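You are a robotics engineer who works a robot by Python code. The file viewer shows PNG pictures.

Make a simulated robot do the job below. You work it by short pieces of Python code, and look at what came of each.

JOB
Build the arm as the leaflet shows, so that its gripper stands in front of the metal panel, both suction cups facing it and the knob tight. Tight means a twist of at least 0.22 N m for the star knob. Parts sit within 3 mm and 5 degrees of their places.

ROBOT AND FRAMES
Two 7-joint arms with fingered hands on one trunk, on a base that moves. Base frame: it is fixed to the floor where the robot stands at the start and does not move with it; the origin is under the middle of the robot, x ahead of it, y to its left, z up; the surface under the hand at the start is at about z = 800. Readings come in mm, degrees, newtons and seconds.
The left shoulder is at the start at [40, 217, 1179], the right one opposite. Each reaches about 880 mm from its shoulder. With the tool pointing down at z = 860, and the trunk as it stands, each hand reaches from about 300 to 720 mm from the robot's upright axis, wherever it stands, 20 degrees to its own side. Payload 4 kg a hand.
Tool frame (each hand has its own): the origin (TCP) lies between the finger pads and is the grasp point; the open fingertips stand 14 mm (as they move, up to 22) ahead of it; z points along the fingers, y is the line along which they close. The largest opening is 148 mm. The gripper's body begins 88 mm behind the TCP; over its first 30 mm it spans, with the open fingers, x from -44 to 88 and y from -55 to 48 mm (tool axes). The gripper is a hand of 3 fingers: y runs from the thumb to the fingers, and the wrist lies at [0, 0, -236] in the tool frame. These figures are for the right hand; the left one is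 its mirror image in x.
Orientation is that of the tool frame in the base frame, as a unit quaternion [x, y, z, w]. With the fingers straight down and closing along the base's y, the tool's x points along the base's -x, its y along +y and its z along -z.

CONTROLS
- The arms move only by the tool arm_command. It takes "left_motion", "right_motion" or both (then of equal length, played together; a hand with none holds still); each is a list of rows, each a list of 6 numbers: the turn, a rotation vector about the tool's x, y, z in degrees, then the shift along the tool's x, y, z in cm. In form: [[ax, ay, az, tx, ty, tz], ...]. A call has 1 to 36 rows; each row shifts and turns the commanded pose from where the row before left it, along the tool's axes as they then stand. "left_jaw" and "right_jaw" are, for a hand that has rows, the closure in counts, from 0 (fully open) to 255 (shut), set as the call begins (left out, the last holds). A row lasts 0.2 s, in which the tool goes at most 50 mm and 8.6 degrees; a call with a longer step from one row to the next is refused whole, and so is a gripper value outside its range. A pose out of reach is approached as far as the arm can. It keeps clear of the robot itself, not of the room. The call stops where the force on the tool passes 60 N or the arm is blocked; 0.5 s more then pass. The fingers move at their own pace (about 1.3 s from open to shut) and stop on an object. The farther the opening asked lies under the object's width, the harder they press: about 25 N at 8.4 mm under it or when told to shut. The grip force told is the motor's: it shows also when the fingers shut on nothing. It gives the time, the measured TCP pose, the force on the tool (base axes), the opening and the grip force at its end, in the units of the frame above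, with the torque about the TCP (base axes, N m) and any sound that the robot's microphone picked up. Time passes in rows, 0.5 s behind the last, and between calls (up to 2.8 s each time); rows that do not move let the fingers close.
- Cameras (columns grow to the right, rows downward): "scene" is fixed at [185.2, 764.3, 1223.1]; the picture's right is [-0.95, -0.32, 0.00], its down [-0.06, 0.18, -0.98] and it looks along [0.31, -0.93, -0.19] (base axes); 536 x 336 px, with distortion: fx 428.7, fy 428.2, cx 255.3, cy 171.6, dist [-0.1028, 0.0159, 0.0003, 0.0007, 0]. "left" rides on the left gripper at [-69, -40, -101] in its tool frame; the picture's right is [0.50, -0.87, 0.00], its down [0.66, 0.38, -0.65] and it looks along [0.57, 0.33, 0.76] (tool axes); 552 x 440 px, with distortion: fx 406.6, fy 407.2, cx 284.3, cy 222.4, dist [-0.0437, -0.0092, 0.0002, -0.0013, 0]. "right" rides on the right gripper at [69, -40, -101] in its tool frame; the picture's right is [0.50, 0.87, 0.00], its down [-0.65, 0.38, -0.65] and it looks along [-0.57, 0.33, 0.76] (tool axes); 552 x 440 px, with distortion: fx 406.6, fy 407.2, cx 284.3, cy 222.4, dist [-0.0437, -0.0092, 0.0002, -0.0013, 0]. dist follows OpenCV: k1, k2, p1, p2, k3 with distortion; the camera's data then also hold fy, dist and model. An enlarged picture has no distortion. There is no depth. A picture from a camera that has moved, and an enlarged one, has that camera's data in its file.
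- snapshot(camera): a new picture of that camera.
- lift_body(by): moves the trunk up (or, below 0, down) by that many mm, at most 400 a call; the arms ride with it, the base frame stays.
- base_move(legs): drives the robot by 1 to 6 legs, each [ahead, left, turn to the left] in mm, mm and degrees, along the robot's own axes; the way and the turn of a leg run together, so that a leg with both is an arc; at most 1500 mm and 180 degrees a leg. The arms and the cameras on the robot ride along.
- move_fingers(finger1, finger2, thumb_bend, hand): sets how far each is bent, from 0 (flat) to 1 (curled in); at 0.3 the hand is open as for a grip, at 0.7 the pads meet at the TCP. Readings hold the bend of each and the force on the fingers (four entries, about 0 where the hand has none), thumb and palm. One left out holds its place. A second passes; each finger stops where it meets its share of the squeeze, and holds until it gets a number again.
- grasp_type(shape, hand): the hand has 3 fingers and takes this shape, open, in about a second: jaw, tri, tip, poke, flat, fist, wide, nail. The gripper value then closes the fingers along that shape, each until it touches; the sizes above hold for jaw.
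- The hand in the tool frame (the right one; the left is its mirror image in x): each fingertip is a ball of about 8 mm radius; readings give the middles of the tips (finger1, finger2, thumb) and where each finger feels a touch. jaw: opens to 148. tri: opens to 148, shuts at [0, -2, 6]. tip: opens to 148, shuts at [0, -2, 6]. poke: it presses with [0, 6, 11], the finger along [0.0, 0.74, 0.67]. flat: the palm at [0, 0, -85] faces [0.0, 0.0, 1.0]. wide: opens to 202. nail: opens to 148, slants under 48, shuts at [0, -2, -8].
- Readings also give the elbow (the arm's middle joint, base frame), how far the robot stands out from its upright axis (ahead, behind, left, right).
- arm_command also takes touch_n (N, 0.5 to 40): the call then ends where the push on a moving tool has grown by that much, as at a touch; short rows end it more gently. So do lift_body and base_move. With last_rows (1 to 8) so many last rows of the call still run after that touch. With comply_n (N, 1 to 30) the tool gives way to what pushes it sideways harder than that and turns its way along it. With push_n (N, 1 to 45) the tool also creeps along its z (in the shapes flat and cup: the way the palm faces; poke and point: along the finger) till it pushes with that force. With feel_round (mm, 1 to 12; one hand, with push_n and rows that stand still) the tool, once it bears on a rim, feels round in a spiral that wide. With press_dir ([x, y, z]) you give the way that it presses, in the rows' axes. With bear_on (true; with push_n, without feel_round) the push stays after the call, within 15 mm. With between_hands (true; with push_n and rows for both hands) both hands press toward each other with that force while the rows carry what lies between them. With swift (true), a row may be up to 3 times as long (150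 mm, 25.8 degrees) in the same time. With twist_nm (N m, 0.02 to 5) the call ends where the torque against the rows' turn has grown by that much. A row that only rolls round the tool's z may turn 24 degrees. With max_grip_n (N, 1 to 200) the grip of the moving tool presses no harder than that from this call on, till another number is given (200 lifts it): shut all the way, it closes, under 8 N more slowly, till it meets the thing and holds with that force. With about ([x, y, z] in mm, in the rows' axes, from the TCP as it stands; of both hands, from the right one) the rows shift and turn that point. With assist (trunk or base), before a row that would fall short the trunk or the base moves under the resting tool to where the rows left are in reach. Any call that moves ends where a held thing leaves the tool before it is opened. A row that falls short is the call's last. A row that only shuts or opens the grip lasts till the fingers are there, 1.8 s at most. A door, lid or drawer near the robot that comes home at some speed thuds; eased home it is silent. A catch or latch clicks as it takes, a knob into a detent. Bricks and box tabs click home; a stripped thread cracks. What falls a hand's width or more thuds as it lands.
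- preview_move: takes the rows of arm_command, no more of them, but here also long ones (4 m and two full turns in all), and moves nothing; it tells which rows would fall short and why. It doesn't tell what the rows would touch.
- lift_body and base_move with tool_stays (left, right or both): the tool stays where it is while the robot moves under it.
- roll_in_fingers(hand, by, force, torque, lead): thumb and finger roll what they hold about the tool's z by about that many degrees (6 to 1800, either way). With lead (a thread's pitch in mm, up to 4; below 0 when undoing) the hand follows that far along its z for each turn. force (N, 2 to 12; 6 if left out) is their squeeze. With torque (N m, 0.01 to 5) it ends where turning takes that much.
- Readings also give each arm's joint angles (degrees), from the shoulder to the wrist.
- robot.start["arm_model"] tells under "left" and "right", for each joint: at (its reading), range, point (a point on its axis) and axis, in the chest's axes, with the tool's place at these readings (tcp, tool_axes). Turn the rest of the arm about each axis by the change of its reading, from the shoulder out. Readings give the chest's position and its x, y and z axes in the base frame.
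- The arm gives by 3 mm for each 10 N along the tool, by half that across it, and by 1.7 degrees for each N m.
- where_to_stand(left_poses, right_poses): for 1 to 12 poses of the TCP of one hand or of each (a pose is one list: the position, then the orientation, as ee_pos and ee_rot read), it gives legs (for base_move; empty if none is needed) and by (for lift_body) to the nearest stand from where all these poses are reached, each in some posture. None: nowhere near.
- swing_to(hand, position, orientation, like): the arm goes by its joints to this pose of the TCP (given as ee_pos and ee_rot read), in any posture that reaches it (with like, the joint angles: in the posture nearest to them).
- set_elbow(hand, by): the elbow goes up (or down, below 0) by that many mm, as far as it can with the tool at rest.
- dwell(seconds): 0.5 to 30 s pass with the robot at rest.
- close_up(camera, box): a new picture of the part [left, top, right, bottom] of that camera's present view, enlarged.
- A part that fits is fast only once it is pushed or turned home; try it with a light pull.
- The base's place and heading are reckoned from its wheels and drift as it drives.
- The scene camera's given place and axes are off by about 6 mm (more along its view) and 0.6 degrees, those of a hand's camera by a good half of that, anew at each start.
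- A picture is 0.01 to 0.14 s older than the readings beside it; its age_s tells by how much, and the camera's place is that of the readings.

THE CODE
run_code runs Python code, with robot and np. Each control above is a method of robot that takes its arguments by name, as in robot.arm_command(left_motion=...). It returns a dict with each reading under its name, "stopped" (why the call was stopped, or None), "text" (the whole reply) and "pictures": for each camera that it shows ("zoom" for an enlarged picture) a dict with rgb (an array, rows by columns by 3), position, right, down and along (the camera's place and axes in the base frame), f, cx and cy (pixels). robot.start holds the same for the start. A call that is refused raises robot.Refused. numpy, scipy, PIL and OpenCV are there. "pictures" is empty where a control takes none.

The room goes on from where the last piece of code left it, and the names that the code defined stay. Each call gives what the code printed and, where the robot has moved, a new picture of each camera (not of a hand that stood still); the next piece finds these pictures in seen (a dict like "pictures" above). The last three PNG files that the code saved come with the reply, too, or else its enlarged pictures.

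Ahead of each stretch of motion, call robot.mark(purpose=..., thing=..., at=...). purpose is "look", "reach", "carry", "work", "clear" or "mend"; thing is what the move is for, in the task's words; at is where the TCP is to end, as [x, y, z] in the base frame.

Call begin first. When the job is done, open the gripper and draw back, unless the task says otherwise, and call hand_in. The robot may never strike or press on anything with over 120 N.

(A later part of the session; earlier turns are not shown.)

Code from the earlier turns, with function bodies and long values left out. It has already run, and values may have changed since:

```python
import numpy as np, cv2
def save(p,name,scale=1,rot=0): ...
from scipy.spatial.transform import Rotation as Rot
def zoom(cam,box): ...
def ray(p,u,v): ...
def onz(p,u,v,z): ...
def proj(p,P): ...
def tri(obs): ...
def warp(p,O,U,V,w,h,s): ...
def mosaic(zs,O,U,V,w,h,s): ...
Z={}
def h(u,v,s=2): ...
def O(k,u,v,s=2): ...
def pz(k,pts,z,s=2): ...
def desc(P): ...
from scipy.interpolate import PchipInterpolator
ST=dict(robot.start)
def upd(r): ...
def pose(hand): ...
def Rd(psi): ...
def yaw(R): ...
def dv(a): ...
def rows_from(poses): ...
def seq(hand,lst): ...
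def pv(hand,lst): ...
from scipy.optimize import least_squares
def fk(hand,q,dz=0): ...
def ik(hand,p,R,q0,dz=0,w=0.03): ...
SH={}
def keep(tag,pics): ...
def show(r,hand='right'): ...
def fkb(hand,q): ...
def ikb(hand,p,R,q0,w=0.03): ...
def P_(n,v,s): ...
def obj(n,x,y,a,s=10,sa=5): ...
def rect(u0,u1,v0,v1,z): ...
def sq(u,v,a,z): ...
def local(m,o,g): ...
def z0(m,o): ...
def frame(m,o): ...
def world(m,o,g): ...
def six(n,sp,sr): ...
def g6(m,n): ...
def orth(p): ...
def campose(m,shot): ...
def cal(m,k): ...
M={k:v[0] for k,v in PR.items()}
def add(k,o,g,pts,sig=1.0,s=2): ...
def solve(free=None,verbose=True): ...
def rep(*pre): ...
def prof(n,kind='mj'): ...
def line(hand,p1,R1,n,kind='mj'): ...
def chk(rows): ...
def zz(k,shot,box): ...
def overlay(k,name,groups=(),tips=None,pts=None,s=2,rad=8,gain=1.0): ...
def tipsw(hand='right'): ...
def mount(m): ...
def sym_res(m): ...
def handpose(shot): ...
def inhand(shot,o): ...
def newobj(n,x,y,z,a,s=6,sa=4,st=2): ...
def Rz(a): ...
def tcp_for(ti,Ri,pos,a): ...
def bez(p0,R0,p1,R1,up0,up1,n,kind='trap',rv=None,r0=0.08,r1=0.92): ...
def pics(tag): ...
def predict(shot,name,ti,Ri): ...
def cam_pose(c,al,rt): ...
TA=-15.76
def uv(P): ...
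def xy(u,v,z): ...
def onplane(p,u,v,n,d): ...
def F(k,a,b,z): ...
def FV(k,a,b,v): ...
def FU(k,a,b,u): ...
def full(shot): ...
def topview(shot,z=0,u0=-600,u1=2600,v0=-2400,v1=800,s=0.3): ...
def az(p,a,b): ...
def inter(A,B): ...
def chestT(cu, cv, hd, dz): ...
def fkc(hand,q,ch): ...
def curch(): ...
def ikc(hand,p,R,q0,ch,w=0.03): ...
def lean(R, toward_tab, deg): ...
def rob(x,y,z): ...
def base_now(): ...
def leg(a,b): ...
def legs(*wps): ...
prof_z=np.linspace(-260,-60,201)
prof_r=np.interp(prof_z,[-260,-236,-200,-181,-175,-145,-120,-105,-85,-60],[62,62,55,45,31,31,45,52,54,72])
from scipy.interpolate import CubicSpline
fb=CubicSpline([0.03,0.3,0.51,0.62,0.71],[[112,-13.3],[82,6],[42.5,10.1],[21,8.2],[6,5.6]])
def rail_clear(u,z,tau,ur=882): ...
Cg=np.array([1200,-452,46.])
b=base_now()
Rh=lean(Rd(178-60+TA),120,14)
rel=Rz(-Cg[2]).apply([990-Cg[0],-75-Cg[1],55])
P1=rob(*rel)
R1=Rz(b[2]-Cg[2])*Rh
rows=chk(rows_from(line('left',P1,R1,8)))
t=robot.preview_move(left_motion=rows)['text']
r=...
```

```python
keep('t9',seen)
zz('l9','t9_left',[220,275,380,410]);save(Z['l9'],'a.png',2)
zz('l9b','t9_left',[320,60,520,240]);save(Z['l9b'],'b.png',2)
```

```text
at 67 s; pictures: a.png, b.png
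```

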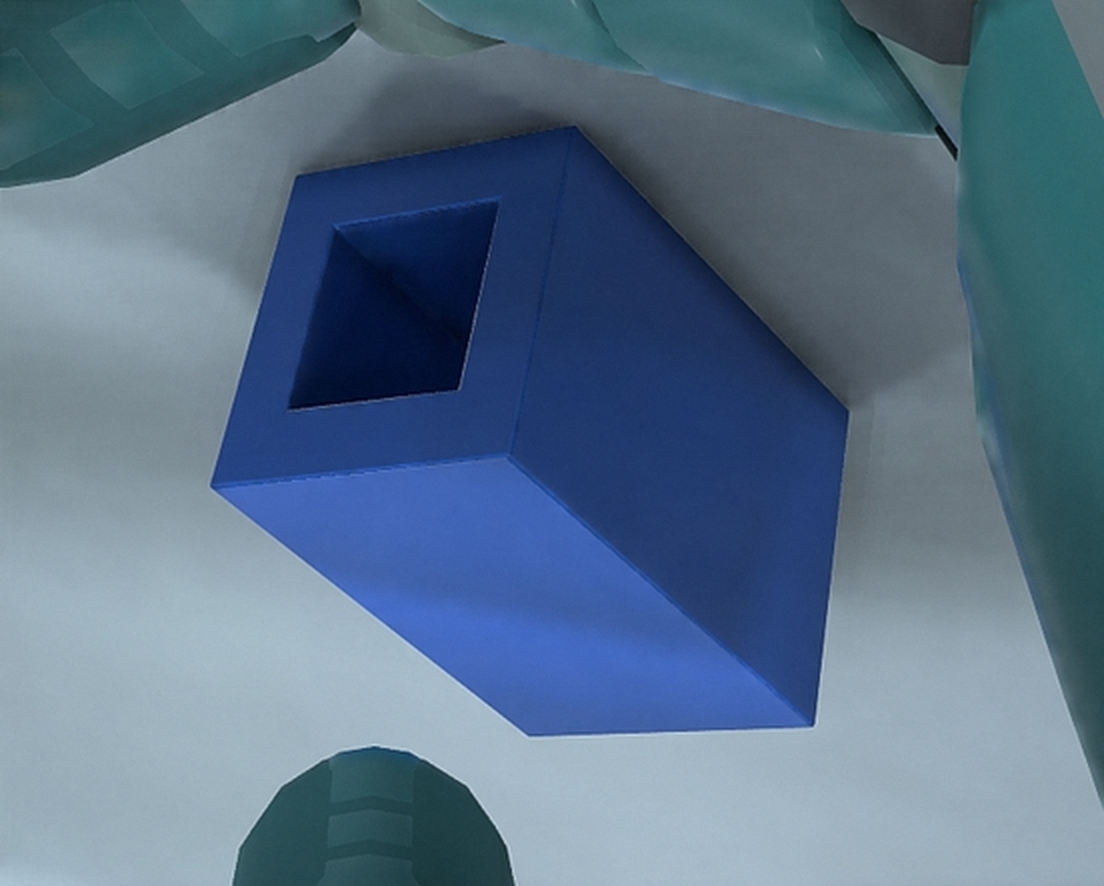

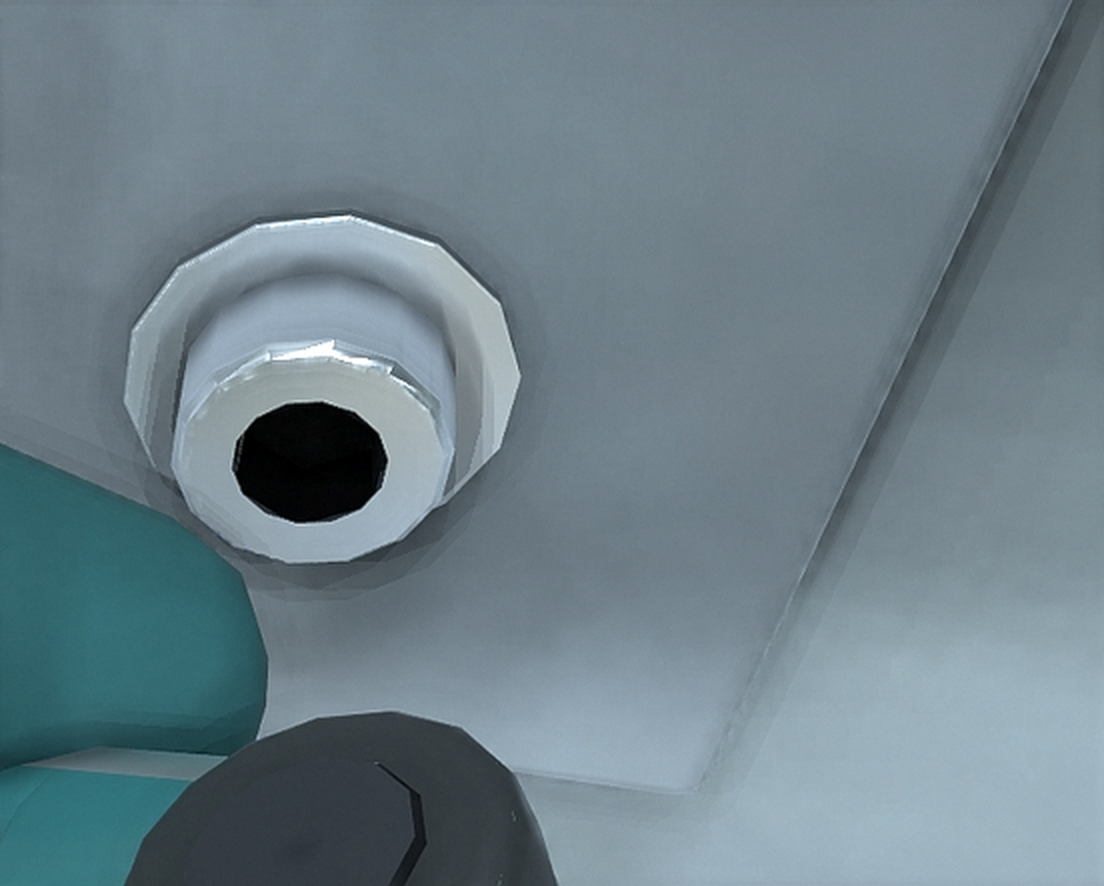

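```python
def lying_pts(x):
    u,v,z,a=x;e1=dv(a);e2=dv(a+90);out=[]
    for s1,s2,zz_ in [(1,-1,35.6),(-1,-1,35.6),(-1,1,35.6),(1,1,35.6),(1,-1,0),(-1,-1,0),(-1,1,0),(1,1,0)]:
        q=np.array([u,v,z+zz_])+29.85*s1*e1+17.8*s2*e2;out.append(xy(*q))
    return np.array(out)
def fit_lying(k,obs,x0,zs=50):
    p=cal(M,k)
    f=lambda x:np.r_[np.ravel([proj(p,lying_pts(x)[i])-h(a,b) for i,a,b in obs]),(x[2]-x0[2])/zs]
    s=least_squares(f,x0);print('lying',s.x,'rms',np.sqrt((s.fun**2).mean()).round(2));return s.x
SP=fit_lying('l9',[(0,510,456),(1,814,726),(2,528,737),(3,210,488),(4,576,125),(5,850,411),(7,296,176)],[821,-80,0,31])
print('plate corner',F('l9b',697,794,12+SP[2]),F('l9b',1070,0,12+SP[2]),'bolt',F('l9b',311,461,22+SP[2]))
print(uv(lying_pts(SP)))
p,R=pose('left');print(uv(np.array(tipsw('left'))),uv(p),uv(SH['t9_left']['p']['position']-R.apply([-69.3,-40,-101])))
```

```text
lying [823.2 -77.6  -0.8  31.1] rms 0.3
plate corner [ 953.4 -144.5   11.2] [1025.8 -147.7   11.2] bolt [ 993.7 -106.6   21.2]
[[ 858.   -77.4   34.8]
 [ 806.9 -108.3   34.8]
 [ 788.5  -77.8   34.8]
 [ 839.6  -47.    34.8]
 [ 858.   -77.4   -0.8]
 [ 806.9 -108.3   -0.8]
 [ 788.5  -77.8   -0.8]
 [ 839.6  -47.    -0.8]]
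[[1004.4  -96.5   64.3]
 [ 883.1  -77.1   80.8]
 [ 986.2  -66.1   79. ]] [992.7 -76.9  54. ] [992.8 -77.1  53.6]
at 67 s; pictures: none, as the robot has not moved
```

```python
def spline(hand,wps,R1,n,kind='trap',start=None):
    p0,R0=start or pose(hand);P=np.array([p0]+[np.array(w,float) for w in wps]);s=np.r_[0,np.cumsum(np.linalg.norm(np.diff(P,axis=0),axis=1))];s/=s[-1]
    f=PchipInterpolator(s,P);rv=(R1*R0.inv()).as_rotvec()
    return [(p0,R0)]+[(f(x),Rot.from_rotvec(rv*x)*R0) for x in prof(n,kind)]
path=spline('left',[xy(950,-55,42),xy(922,-46,27),xy(917,-46,11)],Rh,12)
tip=np.array(ST['left_fingertips'][1])
for p,R in path:
    t=uv(p+R.apply(tip));q=uv(p);print(q,'tip',t,'rail',round(rail_clear(q[0],q[2],7.2,884),1))
rows=chk(rows_from(path));t=robot.preview_move(left_motion=rows)['text'];print(t)
if 'every row' in t:
    r=show(robot.arm_command(left_motion=rows,touch_n=5),'left');print(uv(pose('left')[0]),uv(np.array(r['left_elbow'])),uv(np.array(tipsw('left'))),r['chest position'])
```

```text
[992.7 -76.9  54. ] tip [883.1 -77.1  80.8] rail 51.5
[990.9 -75.8  53.8] tip [881.4 -76.   80.6] rail 50.1
[985.7 -72.6  52.9] tip [876.1 -72.9  79.7] rail 46.2
[977.2 -67.8  50.9] tip [867.6 -68.1  77.7] rail 40.9
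[968.  -63.1  48.3] tip [858.5 -63.3  75.1] rail 35.9
[958.9 -58.8  45.3] tip [849.4 -59.   72.1] rail 31.3
[949.9 -54.9  41.9] tip [840.3 -55.2  68.8] rail 25.7
[939.8 -51.1  38.2] tip [830.3 -51.4  65.1] rail 16.8
[929.8 -47.7  33.5] tip [820.2 -48.   60.4] rail 8.2
[922.5 -46.   27.7] tip [812.9 -46.3  54.5] rail 5.2
[918.8 -45.9  19.7] tip [809.2 -46.1  46.6] rail 6.3
[917.3 -45.9  13.2] tip [807.8 -46.2  40.1] rail 9.0
[917. -46.  11.] tip [807.5 -46.2  37.9] rail 10.0
rows 12 max turn 0.0 max step 11.6
every row is in reach
left fingertips at the last pose, as now bent (base frame): [[877.0, -316.0, 21.0], [767.0, -264.0, 39.0], [869.0, -281.0, 36.0]]
stopped None | t 72.0 | pos [ 871.5 -292.7   12. ] yaw 102.22 zaxis [ -57.   233.5 -970.7] F [-0.7, -0.7, 0.2] T [-0.01, 0.0, -0.01]
  gap 24.5 grip 0.0 ff [0.1, 0.0, 0.0, 0.0, 0.0, 0.1] tips [[-1.0, -19.7, -15.5], [97.0, 56.1, -12.9], [0.9, 18.2, -21.2]] q [-12.4, 14.3, 23.3, 37.5, 23.3, -27.6, 45.2]
   left joints allow a turn about the tool's z of : [360.0, -230.0]
[918.2 -45.   12. ] [ 970.6 -235.   481.2] [[929.9 -64.7  22.3]
 [808.6 -45.2  38.6]
 [911.7 -34.2  37. ]] [1039.1, -759.0, 829.8]
at 72 s; pictures: scene, left
```

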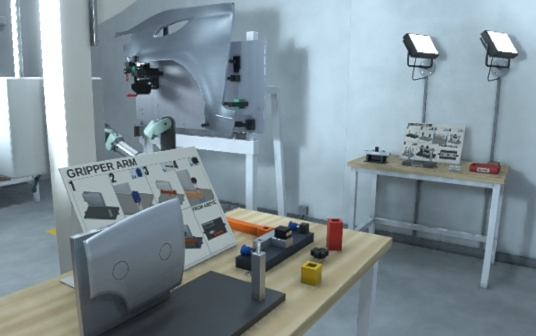

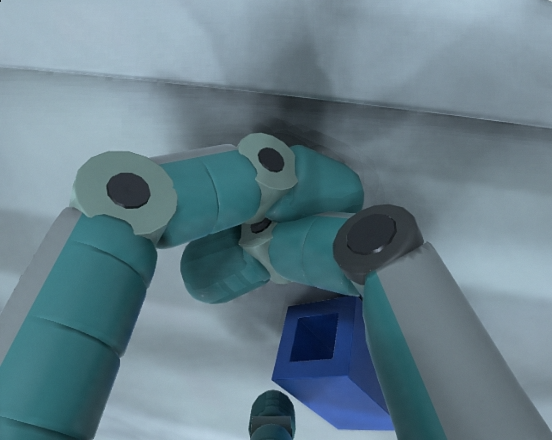

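```python
r=show(robot.move_fingers(finger2=0.16,hand='left'),'left');print(r['left_bend'],uv(np.array(tipsw('left'))))
q=uv(pose('left')[0])
rows=chk(rows_from(line('left',xy(q[0]+12,q[1]-66,q[2]+1),Rh,8)))
r=show(robot.arm_command(left_motion=rows,touch_n=5),'left');print(uv(pose('left')[0]),uv(np.array(r['left_elbow'])),uv(np.array(tipsw('left'))))
```

```text
stopped None | t 73.3 | pos [ 871.3 -292.5   12.1] yaw 102.20 zaxis [ -59.   233.3 -970.6] F [-0.1, -0.1, -0.3] T [0.02, -0.01, -0.03]
  gap 23.6 grip 0.4 ff [0.1, 0.3, 0.0, 0.0, 0.0, 0.1] tips [[-0.8, -21.3, -16.0], [84.3, 47.7, -1.6], [0.2, 17.9, -20.8]] q [-12.3, 14.3, 23.3, 37.5, 23.2, -27.7, 45.2]
   left_mean force : [-0.15, 0.63, 0.57]
   right_mean force : [0.07, 0.12, -0.09]
[0.82, 0.17, 0.88] [[930.3 -66.1  22.5]
 [822.1 -44.   25.8]
 [912.2 -33.9  36.6]]
rows 8 max turn 0.0 max step 12.8
stopped None | t 76.7 | pos [ 864.3 -360.7   12.1] yaw 102.07 zaxis [ -60.7  233.1 -970.5] F [-0.2, 1.2, 0.1] T [0.0, 0.09, -0.07]
  gap 24.3 grip 0.2 ff [0.1, 0.9, 0.0, 0.0, 0.0, 0.1] tips [[-0.8, -21.3, -16.0], [82.2, 52.0, -1.9], [0.2, 17.9, -20.8]] q [-19.9, 6.3, 26.8, 49.5, 15.3, -29.5, 50.0]
   left_touch : [None, [81.4, 42.9, -12.3], None]
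   left joints allow a turn about the tool's z of : [360.0, -40.0]
[ 929.8 -112.4   12.1] [ 971.7 -303.3  481.2] [[ 942.1 -133.6   22.5]
 [ 833.9 -106.7   27.3]
 [ 924.  -101.4   36.6]]
at 77 s; pictures: scene, left
```

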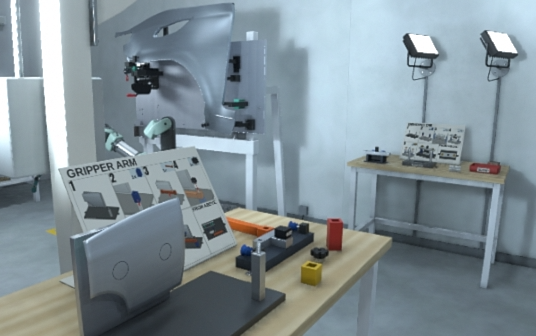

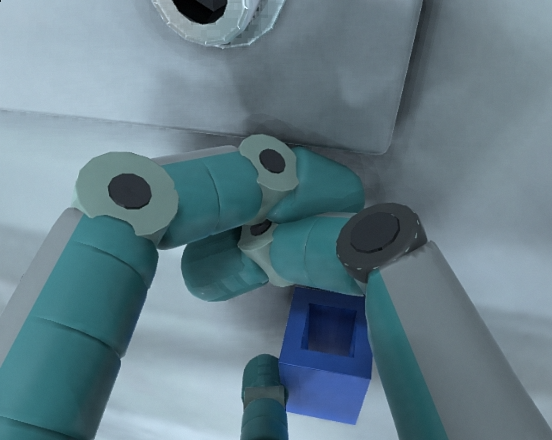

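```python
keep('t10',seen)
zz('l10','t10_left',[220,275,420,440]);overlay('l10','a.png',tips=tipsw('left'),gain=1.3)
```

```text
at 77 s; pictures: a.png
```

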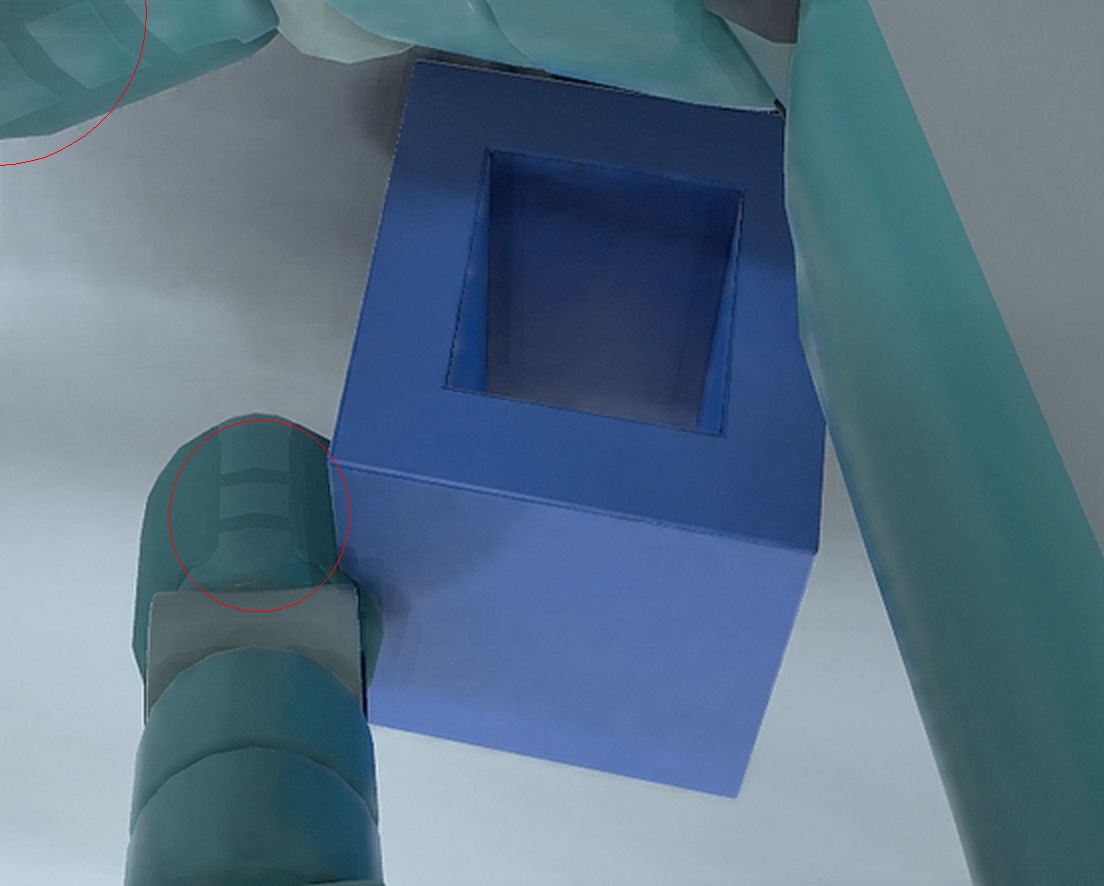

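```python
SP=fit_lying('l10',[(0,817,553),(1,737,798),(3,330,461),(7,415,60)],[835,-135,-0.8,5],zs=0.5)
print(uv(lying_pts(SP))[:4]);p,R=pose('left');print('touch',uv(p+R.apply(ST['left_touch'][1])))
```

```text
lying [ 837.7 -134.1   -0.4   -0.4] rms 0.48
[[ 867.4 -152.2   35.2]
 [ 807.7 -151.7   35.2]
 [ 808.  -116.1   35.2]
 [ 867.7 -116.6   35.2]]
touch [ 840.  -116.3   35.2]
at 77 s; pictures: none, as the robot has not moved
```

```python
path=spline('left',[xy(924,-106,13),xy(920,-112,13),xy(920,-150,13),xy(922,-188,13)],Rh,11)
rows=chk(rows_from(path));t=robot.preview_move(left_motion=rows)['text'];print(t)
if 'every row' in t:
    r=show(robot.arm_command(left_motion=rows,touch_n=5),'left');print(uv(pose('left')[0]),uv(np.array(r['left_elbow'])),uv(np.array(tipsw('left'))))
    keep('t11',{'left':robot.snapshot(camera='left')['pictures']['left']})
    zz('l11','t11_left',[200,265,420,440]);overlay('l11','a.png',tips=tipsw('left'),gain=1.3)
```

```text
rows 11 max turn 0.0 max step 11.2
every row is in reach
left fingertips at the last pose, as now bent (base frame): [[844.0, -455.0, 24.0], [747.0, -400.0, 28.0], [835.0, -419.0, 37.0]]
stopped None | t 80.9 | pos [ 838.  -430.9   13.9] yaw 102.07 zaxis [ -60.7  233.1 -970.5] F [0.2, 0.1, 1.2] T [0.0, 0.05, -0.08]
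  gap 24.2 grip 0.5 ff [0.1, 1.1, 0.0, 0.1, 0.1, 0.0] tips [[-0.2, -20.8, -15.6], [82.2, 52.0, -1.9], [0.2, 17.9, -20.8]] q [-26.6, 0.4, 27.9, 53.5, 11.1, -24.1, 49.3]
   left_touch : [None, [78.9, 42.0, -11.8], None]
   left joints allow a turn about the tool's z of : [0.0, 0.0]
[ 923.5 -187.1   13.9] [ 967.3 -359.1  491.3] [[ 935.  -208.1   24. ]
 [ 827.6 -181.4   29.1]
 [ 917.8 -176.1   38.4]]
at 81 s; pictures: scene, left, a.png
```

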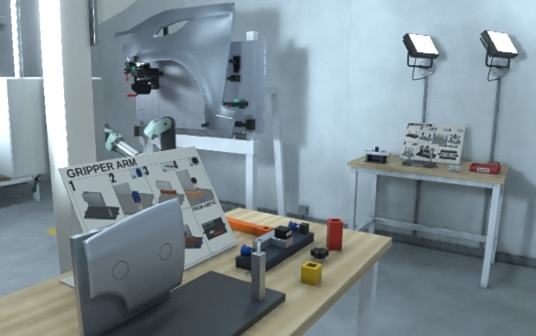

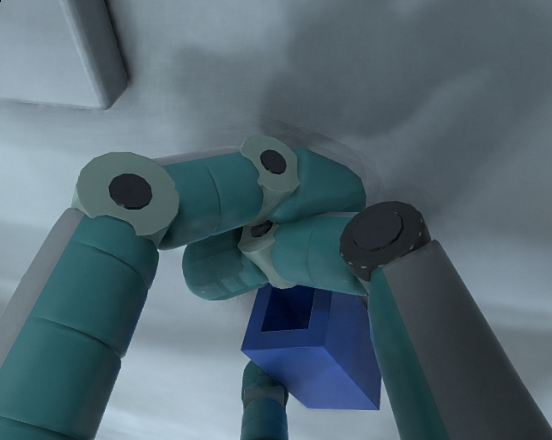

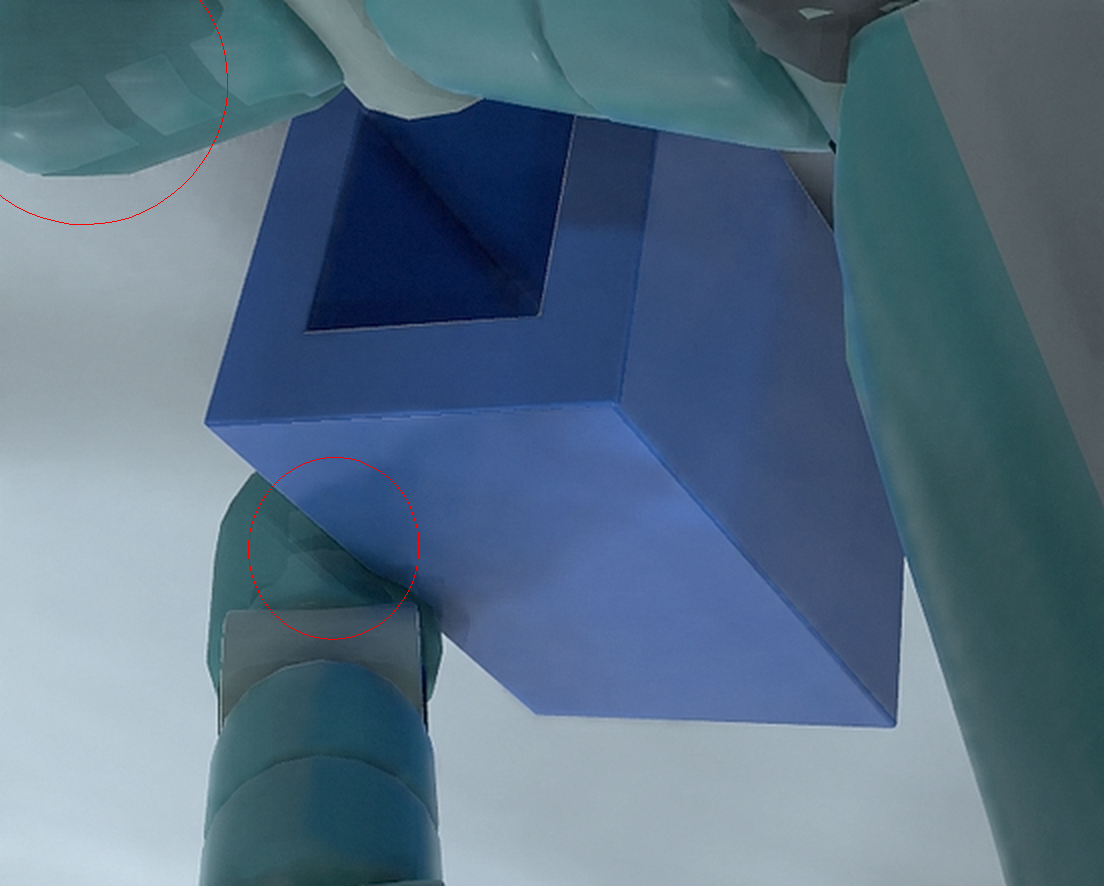

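```python
SP=fit_lying('l11',[(0,619,401),(1,896,727),(2,536,715),(3,205,424)],[845,-205,-0.6,30],zs=0.5)
print(uv(lying_pts(SP))[:4]);p,R=pose('left');T=uv(p+R.apply(ST['left_touch'][1]));print('touch',T,'dir to centre',np.degrees(np.arctan2(SP[1]-T[1],SP[0]-T[0])),'normal',SP[3]-90)
```

```text
lying [ 846.9 -204.6   -0.1   25.9] rms 0.92
[[ 881.6 -207.6   35.5]
 [ 827.9 -233.7   35.5]
 [ 812.3 -201.6   35.5]
 [ 866.  -175.6   35.5]]
touch [ 836.3 -190.5   36.3] dir to centre -52.8721171531903 normal -64.09198326013788
at 81 s; pictures: none, as the robot has not moved
```

```python
b=base_now();d=dv(-51)*75
r=robot.base_move(legs=legs([b[0]+d[0],b[1]+d[1],b[2]]),touch_n=6);show(r,'left');print(base_now(),uv(pose('left')[0]),uv(np.array(tipsw('left'))))
keep('t12',{'left':robot.snapshot(camera='left')['pictures']['left']})
zz('l12','t12_left',[200,265,420,440]);overlay('l12','a.png',tips=tipsw('left'),gain=1.3)
```

```text
stopped None | t 83.6 | pos [ 868.6 -499.4   12.1] yaw 102.07 zaxis [ -60.5  231.2 -971. ] F [-0.5, 0.8, 0.2] T [0.0, 0.02, -0.07]
  gap 24.9 grip 1.0 ff [0.1, 0.7, 0.1, 0.0, 0.0, 0.0] tips [[-0.2, -20.8, -15.6], [82.2, 52.0, -1.9], [0.5, 17.9, -21.2]] q [-27.1, 1.2, 25.9, 53.7, 10.2, -24.1, 52.5]
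   left_touch : [None, [81.7, 43.3, -11.7], None]
[1251.9 -508.5   45.8] [ 971.6 -244.7   12.1] [[ 983.1 -265.7   22.3]
 [ 875.7 -239.    27.2]
 [ 965.6 -233.9   37. ]]
at 84 s; pictures: scene, right, left, a.png
```

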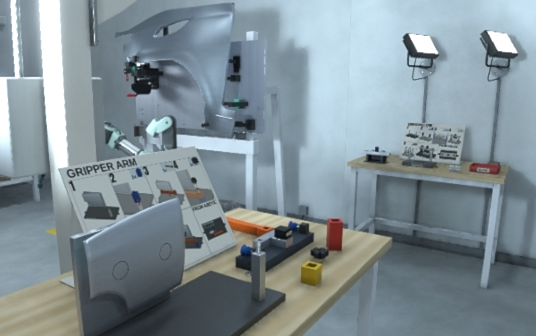

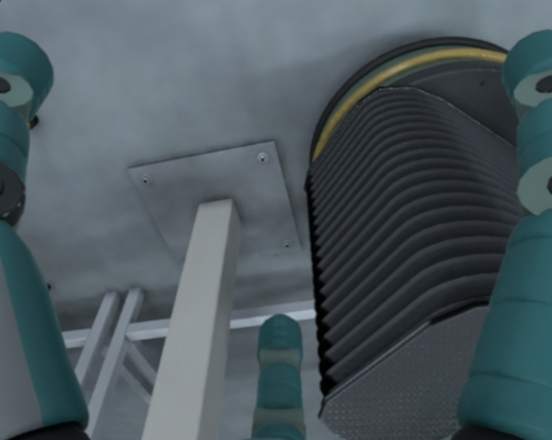

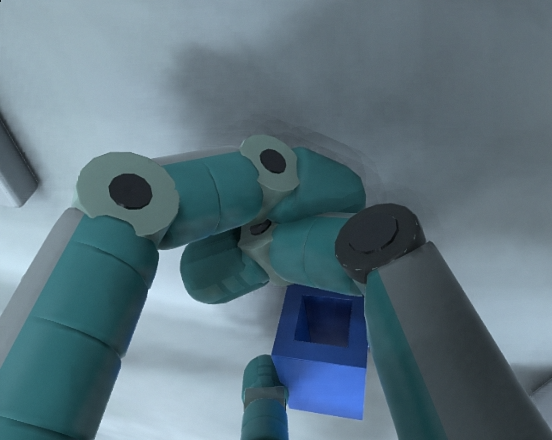

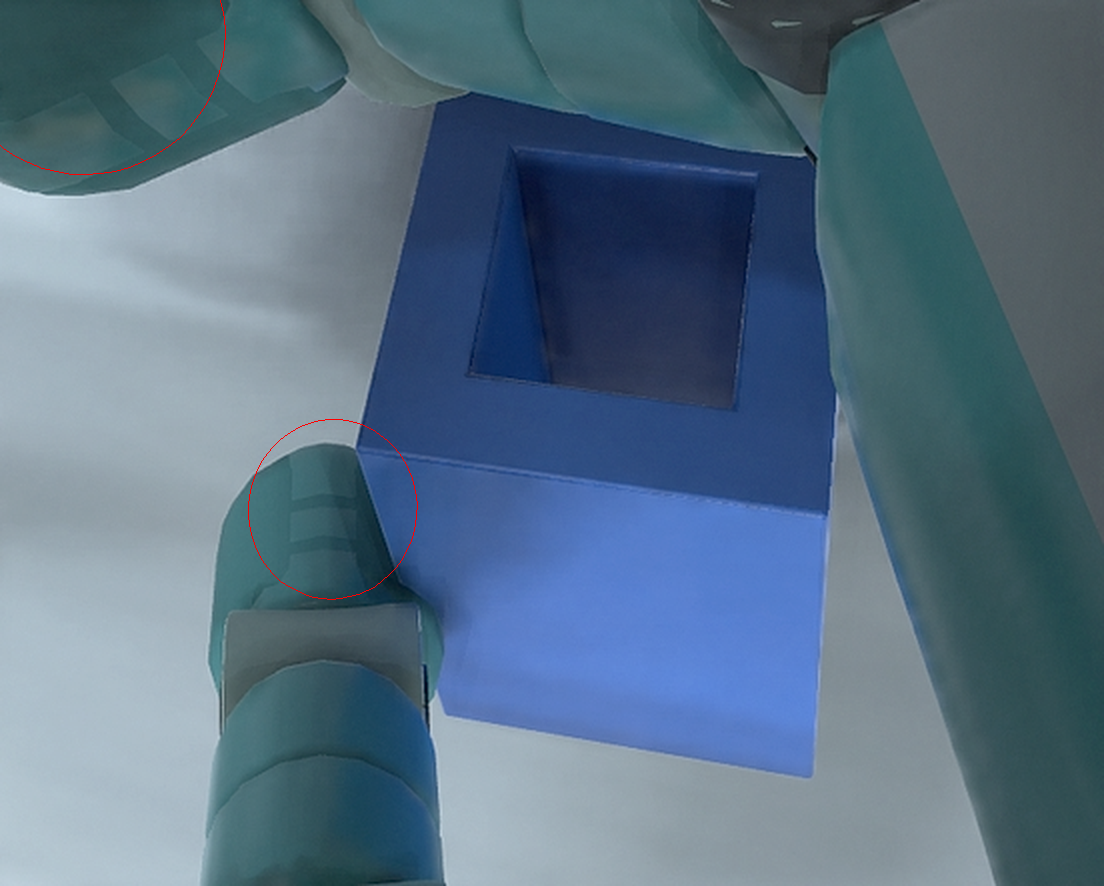

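```python
SP=fit_lying('l12',[(0,827,516),(1,812,777),(2,444,714),(3,356,447)],[880,-266,-0.6,5],zs=0.5)
Rg=lean(Rd(SP[3]+90+TA),SP[3]+180,25)
q=uv(pose('left')[0])
path=spline('left',[xy(q[0]-3,q[1]+8,22),xy(q[0]-8,q[1]+22,70)],Rh,5)
rows=chk(rows_from(path));t=robot.preview_move(left_motion=rows)['text'];print(t)
for C in [(1265,-545,46),(1275,-560,46),(1250,-570,46),(1250,-570,55)]:
  for pos in [(945,-262,70),(882,-258,22)]:
    q_,e,pts=ikc('left',xy(*pos),Rg,np.array(ST['left_joint angles']),chestT(*C,-348));print(C,pos,q_,round(e,1),'el',uv(pts[3]),np.linalg.norm(pts[5]-pts[1]).round())
```

```text
lying [ 884.7 -266.3    1.1    4.5] rms 1.28
rows 5 max turn 0.1 max step 16.7
every row is in reach
left fingertips at the last pose, as now bent (base frame): [[872.0, -499.0, 81.0], [776.0, -444.0, 86.0], [865.0, -463.0, 96.0]]
(1265, -545, 46) (945, -262, 70) [-25.3   1.7  28.   68.9   6.3 -67.5  48.2] 0.0 el [1029.3 -442.4  489.5] 566.0
(1265, -545, 46) (882, -258, 22) [-19.2  12.1  22.1  39.5   5.1 -44.5  45.7] 0.0 el [1012.6 -369.   486.5] 626.0
(1275, -560, 46) (945, -262, 70) [-24.5   4.   27.9  67.1   8.1 -67.3  47.5] 0.0 el [1032.5 -443.4  488.8] 571.0
(1275, -560, 46) (882, -258, 22) [-17.3  14.5  21.5  35.1   6.6 -42.4  43.6] 0.0 el [1021.7 -364.8  487.2] 632.0
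(1250, -570, 46) (945, -262, 70) [-21.9   2.4  28.4  67.7   6.3 -70.   48.3] 0.0 el [1025.4 -449.3  482.6] 570.0
(1250, -570, 46) (882, -258, 22) [-16.1  12.9  22.3  38.3   5.2 -46.8  45.8] 0.0 el [1007.9 -376.8  483.2] 628.0
(1250, -570, 55) (945, -262, 70) [-16.3   2.1  25.   66.7   2.  -71.7  45. ] 0.0 el [1032.1 -459.   473.2] 572.0
(1250, -570, 55) (882, -258, 22) [-10.2  12.6  19.1  38.4   0.7 -49.8  43.8] 0.0 el [1004.5 -389.   477. ] 628.0
at 84 s; pictures: scene
```

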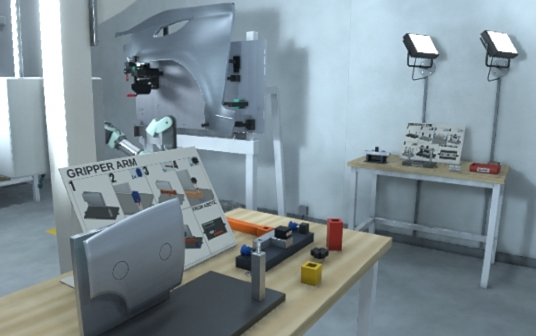

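```python
r=show(robot.arm_command(left_motion=rows),'left')
b=base_now()
r=robot.base_move(legs=legs([1260,-552,b[2]]));upd(r);print(r['stopped'],base_now(),uv(pose('left')[0]))
r=show(robot.grasp_type(shape='jaw',hand='left'),'left');print(r['left_bend'])
```

```text
stopped None | t 85.2 | pos [ 867.6 -477.    70. ] yaw 102.07 zaxis [ -60.7  233.1 -970.5] F [0.4, -0.6, -0.6] T [0.05, -0.02, 0.0]
  gap 24.5 grip 0.1 ff [0.1, 0.0, 0.1, 0.1, 0.1, 0.1] tips [[-0.2, -20.8, -15.6], [82.3, 51.1, -1.5], [-0.5, 19.4, -21.2]] q [-34.5, 0.3, 27.2, 74.8, 17.9, -40.7, 55.2]
   left joints allow a turn about the tool's z of : [30.0, 0.0]
None [1259.4 -553.6   45.7] [ 972.8 -266.9   72.1]
stopped None | t 88.0 | pos [ 863.4 -520.9   71.9] yaw 102.20 zaxis [ -59.2  235.2 -970.1] F [-0.1, 0.0, -0.1] T [0.03, 0.0, -0.01]
  gap 147.3 grip 0.0 ff [0.1, 0.0, 0.0, 0.1, 0.0, 0.0] tips [[-60.0, 31.8, 11.4], [72.7, 42.3, 5.3], [0.5, -71.0, 10.5]] q [-35.4, 1.6, 24.7, 75.1, 16.9, -40.2, 58.8]
[0.37, 0.29, 0.29]
at 88 s; pictures: scene, right, left
```

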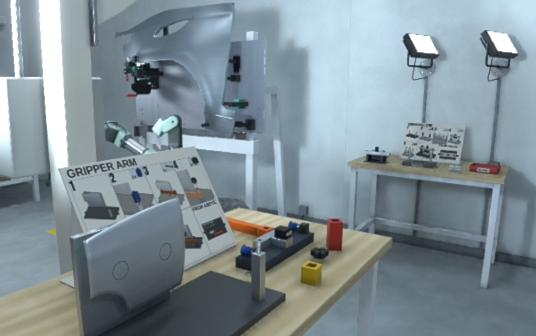

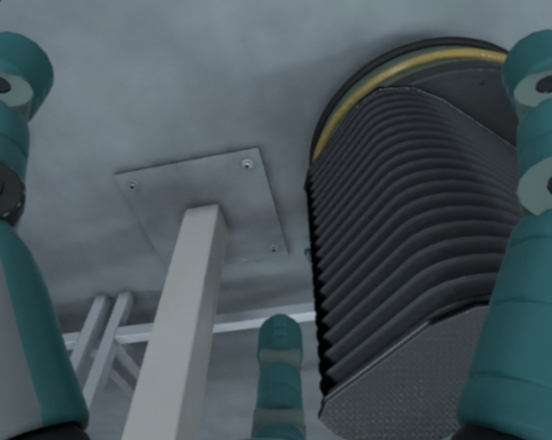

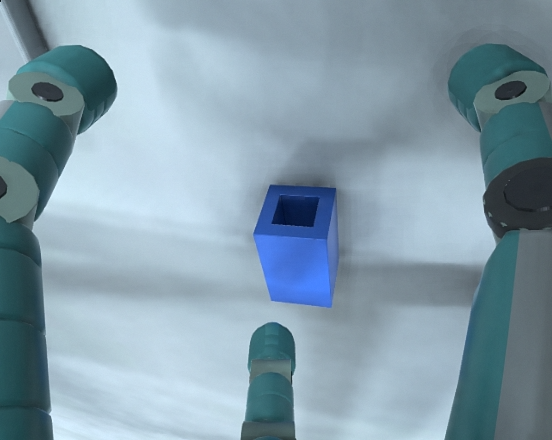

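```python
keep('t13',seen)
zz('l13','t13_left',[205,170,390,320]);save(Z['l13'],'a.png',2)
```

```text
at 88 s; pictures: a.png
```

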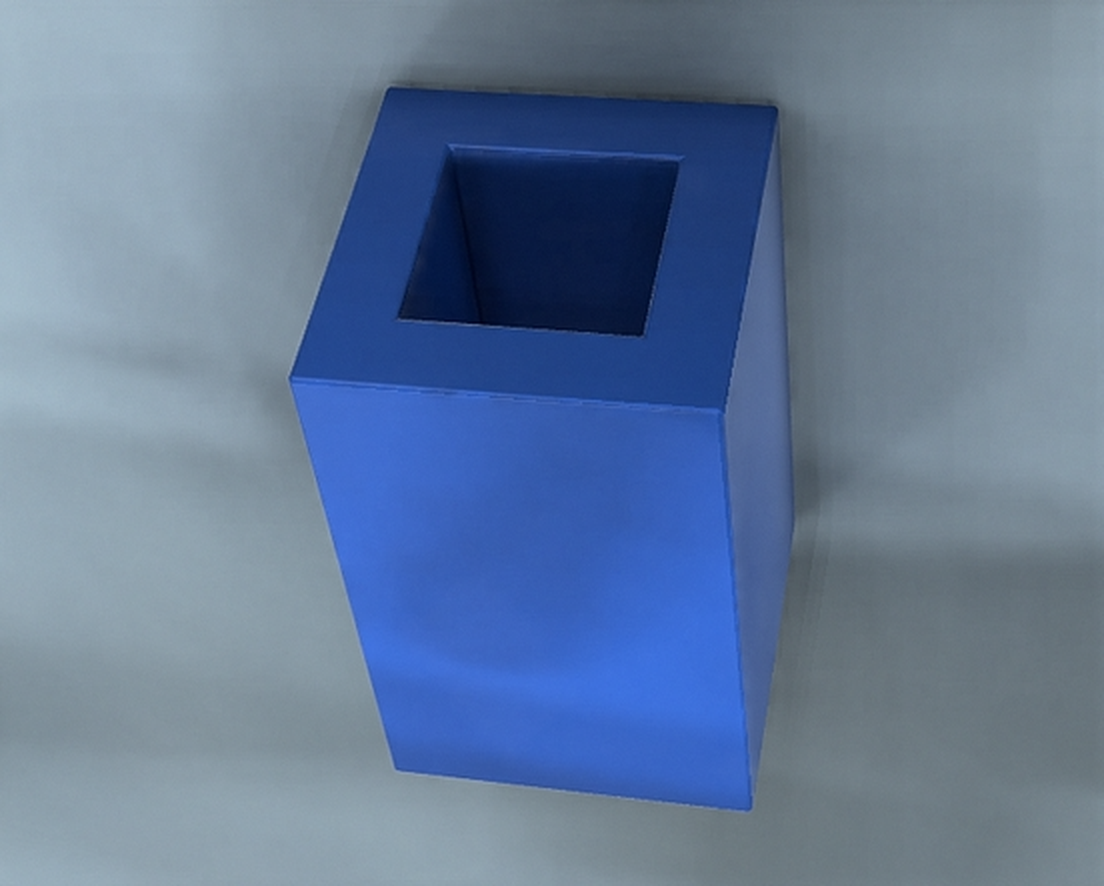

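```python
SP=fit_lying('l13',[(0,724,409),(1,751,811),(2,396,770),(3,289,377),(4,777,107),(7,388,86),(5,795,520)],[885,-266,0,5],zs=3)
r=show(robot.move_fingers(finger1=0.635,finger2=0.635,thumb_bend=0.41,hand='left'),'left');print(r['left_bend'])
```

```text
lying [ 885.2 -266.1    0.7    4.5] rms 0.55
stopped None | t 89.4 | pos [ 863.5 -521.    71.9] yaw 102.20 zaxis [ -59.2  235.2 -970.1] F [0.1, 0.8, 0.4] T [-0.01, -0.02, -0.01]
  gap 60.9 grip 0.0 ff [0.1, 0.0, 0.0, 0.0, 0.0, 0.1] tips [[-19.7, 10.5, 7.0], [21.0, 11.4, 7.8], [-0.9, -61.9, 6.2]] q [-35.4, 1.6, 24.7, 75.1, 16.9, -40.2, 58.8]
   left_mean force : [-0.11, 0.28, 0.19]
   right_mean force : [0.09, 0.1, -0.01]
[0.62, 0.61, 0.42]
at 89 s; pictures: scene, left
```

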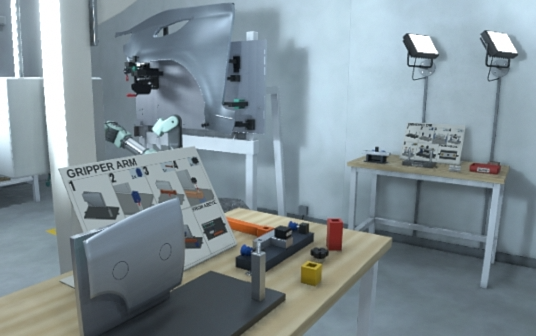

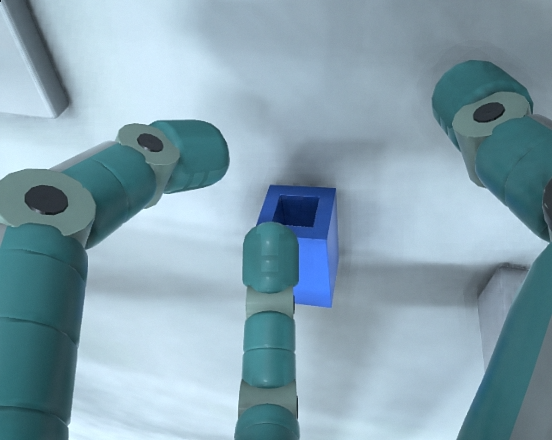

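```python
tau=22;Rg=lean(Rd(SP[3]+90+TA),SP[3]+180,tau)
cen=xy(SP[0],SP[1],SP[2]+20.5)+2*dv(SP[3]+TA)
Gp=cen-Rg.apply([0,-17.3,7.5]);ey=Rg.apply([0,1,0]);ez=Rg.apply([0,0,1])
p0,R0=pose('left')
wp=[Gp+5*ey+xy(42,0,42),Gp+5*ey+xy(12,0,22),Gp+4*ey+xy(1,0,3),Gp]
path=spline('left',wp,Rg,14)
rv=(Rg*R0.inv()).as_rotvec();path=[(p,Rot.from_rotvec(rv*min(1,i/7))*R0) for i,(p,_) in enumerate(path)]
for p,R in path:
    q=uv(p);zt_=uv(R.apply([0,0,1]));ta=np.degrees(np.arctan2(-zt_[0],-zt_[2]))
    print(q,'rail',round(rail_clear(q[0],q[2],ta,879),1),[uv(p+R.apply(t)) for t in ST['left_fingertips']])
rows=chk(rows_from(path));t=robot.preview_move(left_motion=rows)['text'];print(t)
```

```text
[ 972.5 -266.9   71.9] rail 30.5 [array([ 984.3, -247.1,   67.5]), array([ 947.9, -265.4,   67.3]), array([1000.8, -318.2,   50.9])]
[ 971.1 -265.6   71.9] rail 30.7 [array([ 983.6, -246.8,   66.1]), array([ 946.3, -263. ,   68.2]), array([ 995.7, -319.3,   52.3])]
[ 966.6 -262.    71.9] rail 28.3 [array([ 979.8, -244.1,   64.6]), array([ 941.9, -258.3,   69. ]), array([ 987.7, -317.8,   54. ])]
[ 959.1 -256.5   71.7] rail 23.3 [array([ 972.9, -239.7,   63.1]), array([ 934.6, -251.7,   69.7]), array([ 976.6, -314.1,   55.8])]
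[ 950.1 -250.9   71.4] rail 16.9 [array([ 964.3, -235.2,   61.4]), array([ 925.7, -244.9,   70.2]), array([ 964. , -309.9,   57.6])]
[ 941.2 -246.6   71. ] rail 11.1 [array([ 955.7, -232.2,   59.6]), array([ 917.1, -239.4,   70.4]), array([ 951.5, -306.8,   59.5])]
[ 932.6 -243.9   70.4] rail 5.7 [array([ 947.3, -230.8,   57.7]), array([ 908.9, -235.5,   70.4]), array([ 939.4, -305.1,   61.5])]
[ 923.9 -242.9   68.5] rail 0.6 [array([ 938.7, -231.2,   54.6]), array([ 900.7, -233.3,   69.1]), array([ 927.3, -304.8,   62.4])]
[ 914.7 -242.8   63.3] rail -4.5 [array([ 929.5, -231.1,   49.4]), array([ 891.5, -233.2,   63.9]), array([ 918.1, -304.6,   57.2])]
[ 906.1 -243.1   56.1] rail -1.7 [array([ 920.9, -231.5,   42.3]), array([ 882.9, -233.5,   56.8]), array([ 909.4, -305. ,   50.1])]
[ 899.1 -243.6   48.8] rail 1.1 [array([ 913.9, -231.9,   34.9]), array([ 875.9, -234. ,   49.4]), array([ 902.4, -305.4,   42.7])]
[ 893.6 -243.9   39.6] rail 1.0 [array([ 908.4, -232.2,   25.7]), array([ 870.4, -234.3,   40.2]), array([ 896.9, -305.7,   33.5])]
[ 889.9 -244.4   32.3] rail 1.2 [array([ 904.7, -232.7,   18.4]), array([ 866.7, -234.7,   32.9]), array([ 893.3, -306.2,   26.2])]
[ 888.7 -246.8   29.1] rail 2.0 [array([ 903.5, -235.2,   15.2]), array([ 865.5, -237.2,   29.7]), array([ 892. , -308.7,   23. ])]
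[ 888.6 -248.5   28.2] rail 2.7 [array([ 903.4, -236.8,   14.3]), array([ 865.4, -238.9,   28.8]), array([ 892. , -310.3,   22.1])]
rows 14 max turn 4.7 max step 11.2
every row is in reach
left fingertips at the last pose, as now bent (base frame): [[805.0, -472.0, 14.0], [768.0, -464.0, 28.0], [773.0, -540.0, 22.0]]
at 89 s; pictures: scene
```

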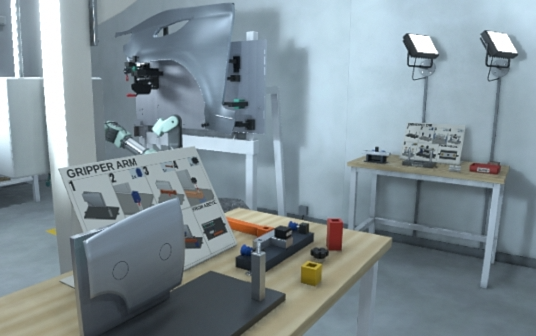

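```python
tau=24;Rg=lean(Rd(SP[3]+90+TA),SP[3]+180,tau)
cen=xy(SP[0],SP[1],SP[2]+21.2)+4*dv(SP[3]+TA)
Gp=cen-Rg.apply([0,-17.3,7.5]);ey=Rg.apply([0,1,0]);eo=dv(SP[3]+TA)
wp=[Gp+7*ey+58*eo+[0,0,24],Gp+6*ey+30*eo+[0,0,5],Gp+4.5*ey+5*eo,Gp]
path=spline('left',wp,Rg,14)
rv=(Rg*R0.inv()).as_rotvec();path=[(p,Rot.from_rotvec(rv*min(1,i/7))*R0) for i,(p,_) in enumerate(path)]
for p,R in path:
    q=uv(p);zt_=uv(R.apply([0,0,1]));ta=np.degrees(np.arctan2(-zt_[0],-zt_[2]))
    print(q,'rail',round(rail_clear(q[0],q[2],ta,879),1),[uv(p+R.apply(t)) for t in ST['left_fingertips']])
rows=chk(rows_from(path));t=robot.preview_move(left_motion=rows)['text'];print(t)
if 'every row' in t:
    r=show(robot.arm_command(left_motion=rows,touch_n=4,max_grip_n=6),'left');print(uv(pose('left')[0]),uv(Gp),uv(np.array(r['left_elbow'])),uv(np.array(tipsw('left'))))
    keep('t14',{'left':robot.snapshot(camera='left')['pictures']['left']})
    zz('l14','t14_left',[120,30,520,350]);overlay('l14','a.png',tips=tipsw('left'),pts=lying_pts(SP),gain=1.3)
```

```text
[ 972.5 -266.9   71.9] rail 30.5 [array([ 984.3, -247.1,   67.5]), array([ 947.9, -265.4,   67.3]), array([1000.8, -318.2,   50.9])]
[ 971.8 -265.    71.3] rail 31.9 [array([ 984.3, -246.2,   65.4]), array([ 947.1, -262.5,   67.7]), array([ 996.5, -318.7,   51.6])]
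[ 969.5 -259.8   69.4] rail 32.2 [array([ 982.6, -241.9,   61.9]), array([ 944.8, -256.1,   66.8]), array([ 990.5, -315.5,   51.4])]
[ 965.1 -251.8   66. ] rail 31.0 [array([ 978.7, -235. ,   57.1]), array([ 940.5, -247.1,   64.4]), array([ 982.5, -309.4,   49.9])]
[ 959.2 -244.    61.6] rail 28.9 [array([ 973.1, -228.4,   51.2]), array([ 934.8, -238. ,   60.8]), array([ 972.9, -303.1,   47.7])]
[ 953.  -238.8   56.9] rail 27.3 [array([ 967.2, -224.4,   45.2]), array([ 929. , -231.6,   57. ]), array([ 963.2, -299.1,   45.4])]
[ 947.3 -236.7   52. ] rail 26.8 [array([ 961.6, -223.7,   38.9]), array([ 923.6, -228.3,   52.8]), array([ 953.9, -298. ,   43.1])]
[ 940.3 -237.    45.9] rail 26.8 [array([ 954.6, -225.3,   31.5]), array([ 917.1, -227.4,   47.3]), array([ 943.4, -298.8,   39.9])]
[ 931.6 -238.3   39.5] rail 26.7 [array([ 945.9, -226.6,   25.1]), array([ 908.4, -228.6,   40.9]), array([ 934.8, -300.1,   33.5])]
[ 922.4 -239.7   34.5] rail 26.4 [array([ 936.7, -228.1,   20.1]), array([ 899.3, -230.1,   35.9]), array([ 925.6, -301.6,   28.5])]
[ 913.  -240.8   31.6] rail 24.2 [array([ 927.3, -229.1,   17.2]), array([ 889.8, -231.2,   33. ]), array([ 916.1, -302.6,   25.6])]
[ 902.9 -241.9   29.4] rail 17.2 [array([ 917.2, -230.3,   15. ]), array([ 879.7, -232.3,   30.8]), array([ 906. , -303.8,   23.4])]
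[ 895.3 -243.5   28.8] rail 11.0 [array([ 909.6, -231.9,   14.3]), array([ 872.1, -233.9,   30.2]), array([ 898.4, -305.4,   22.7])]
[ 891.9 -246.9   28.8] rail 8.0 [array([ 906.1, -235.2,   14.3]), array([ 868.7, -237.3,   30.2]), array([ 895. , -308.7,   22.7])]
[ 890.8 -248.3   28.8] rail 7.1 [array([ 905.1, -236.7,   14.3]), array([ 867.7, -238.7,   30.2]), array([ 894. , -310.2,   22.7])]
rows 14 max turn 4.9 max step 10.9
every row is in reach
left fingertips at the last pose, as now bent (base frame): [[807.0, -473.0, 13.0], [770.0, -464.0, 29.0], [775.0, -541.0, 22.0]]
stopped None | t 95.1 | pos [ 788.3 -479.7   27.1] yaw 78.60 zaxis [-397.2   80.9 -914.2] F [0.2, 0.3, -0.9] T [0.0, -0.05, -0.03]
  gap 61.0 grip 0.1 ff [0.0, 0.1, 0.1, 0.0, 0.1, 0.1] tips [[-18.1, 11.1, 5.3], [17.8, 11.0, 5.9], [-0.3, -62.3, 6.2]] q [-20.2, 13.7, 17.2, 44.5, 10.9, -49.1, 48.8]
   left joints allow a turn about the tool's z of : [320.0, -230.0]
[ 889.  -247.6   27.1] [ 890.8 -248.3   28.8] [ 995.3 -375.4  490.7] [[ 902.5 -235.4   14.9]
 [ 869.5 -238.    28.9]
 [ 891.5 -309.8   21.3]]
at 95 s; pictures: scene, left, a.png
```

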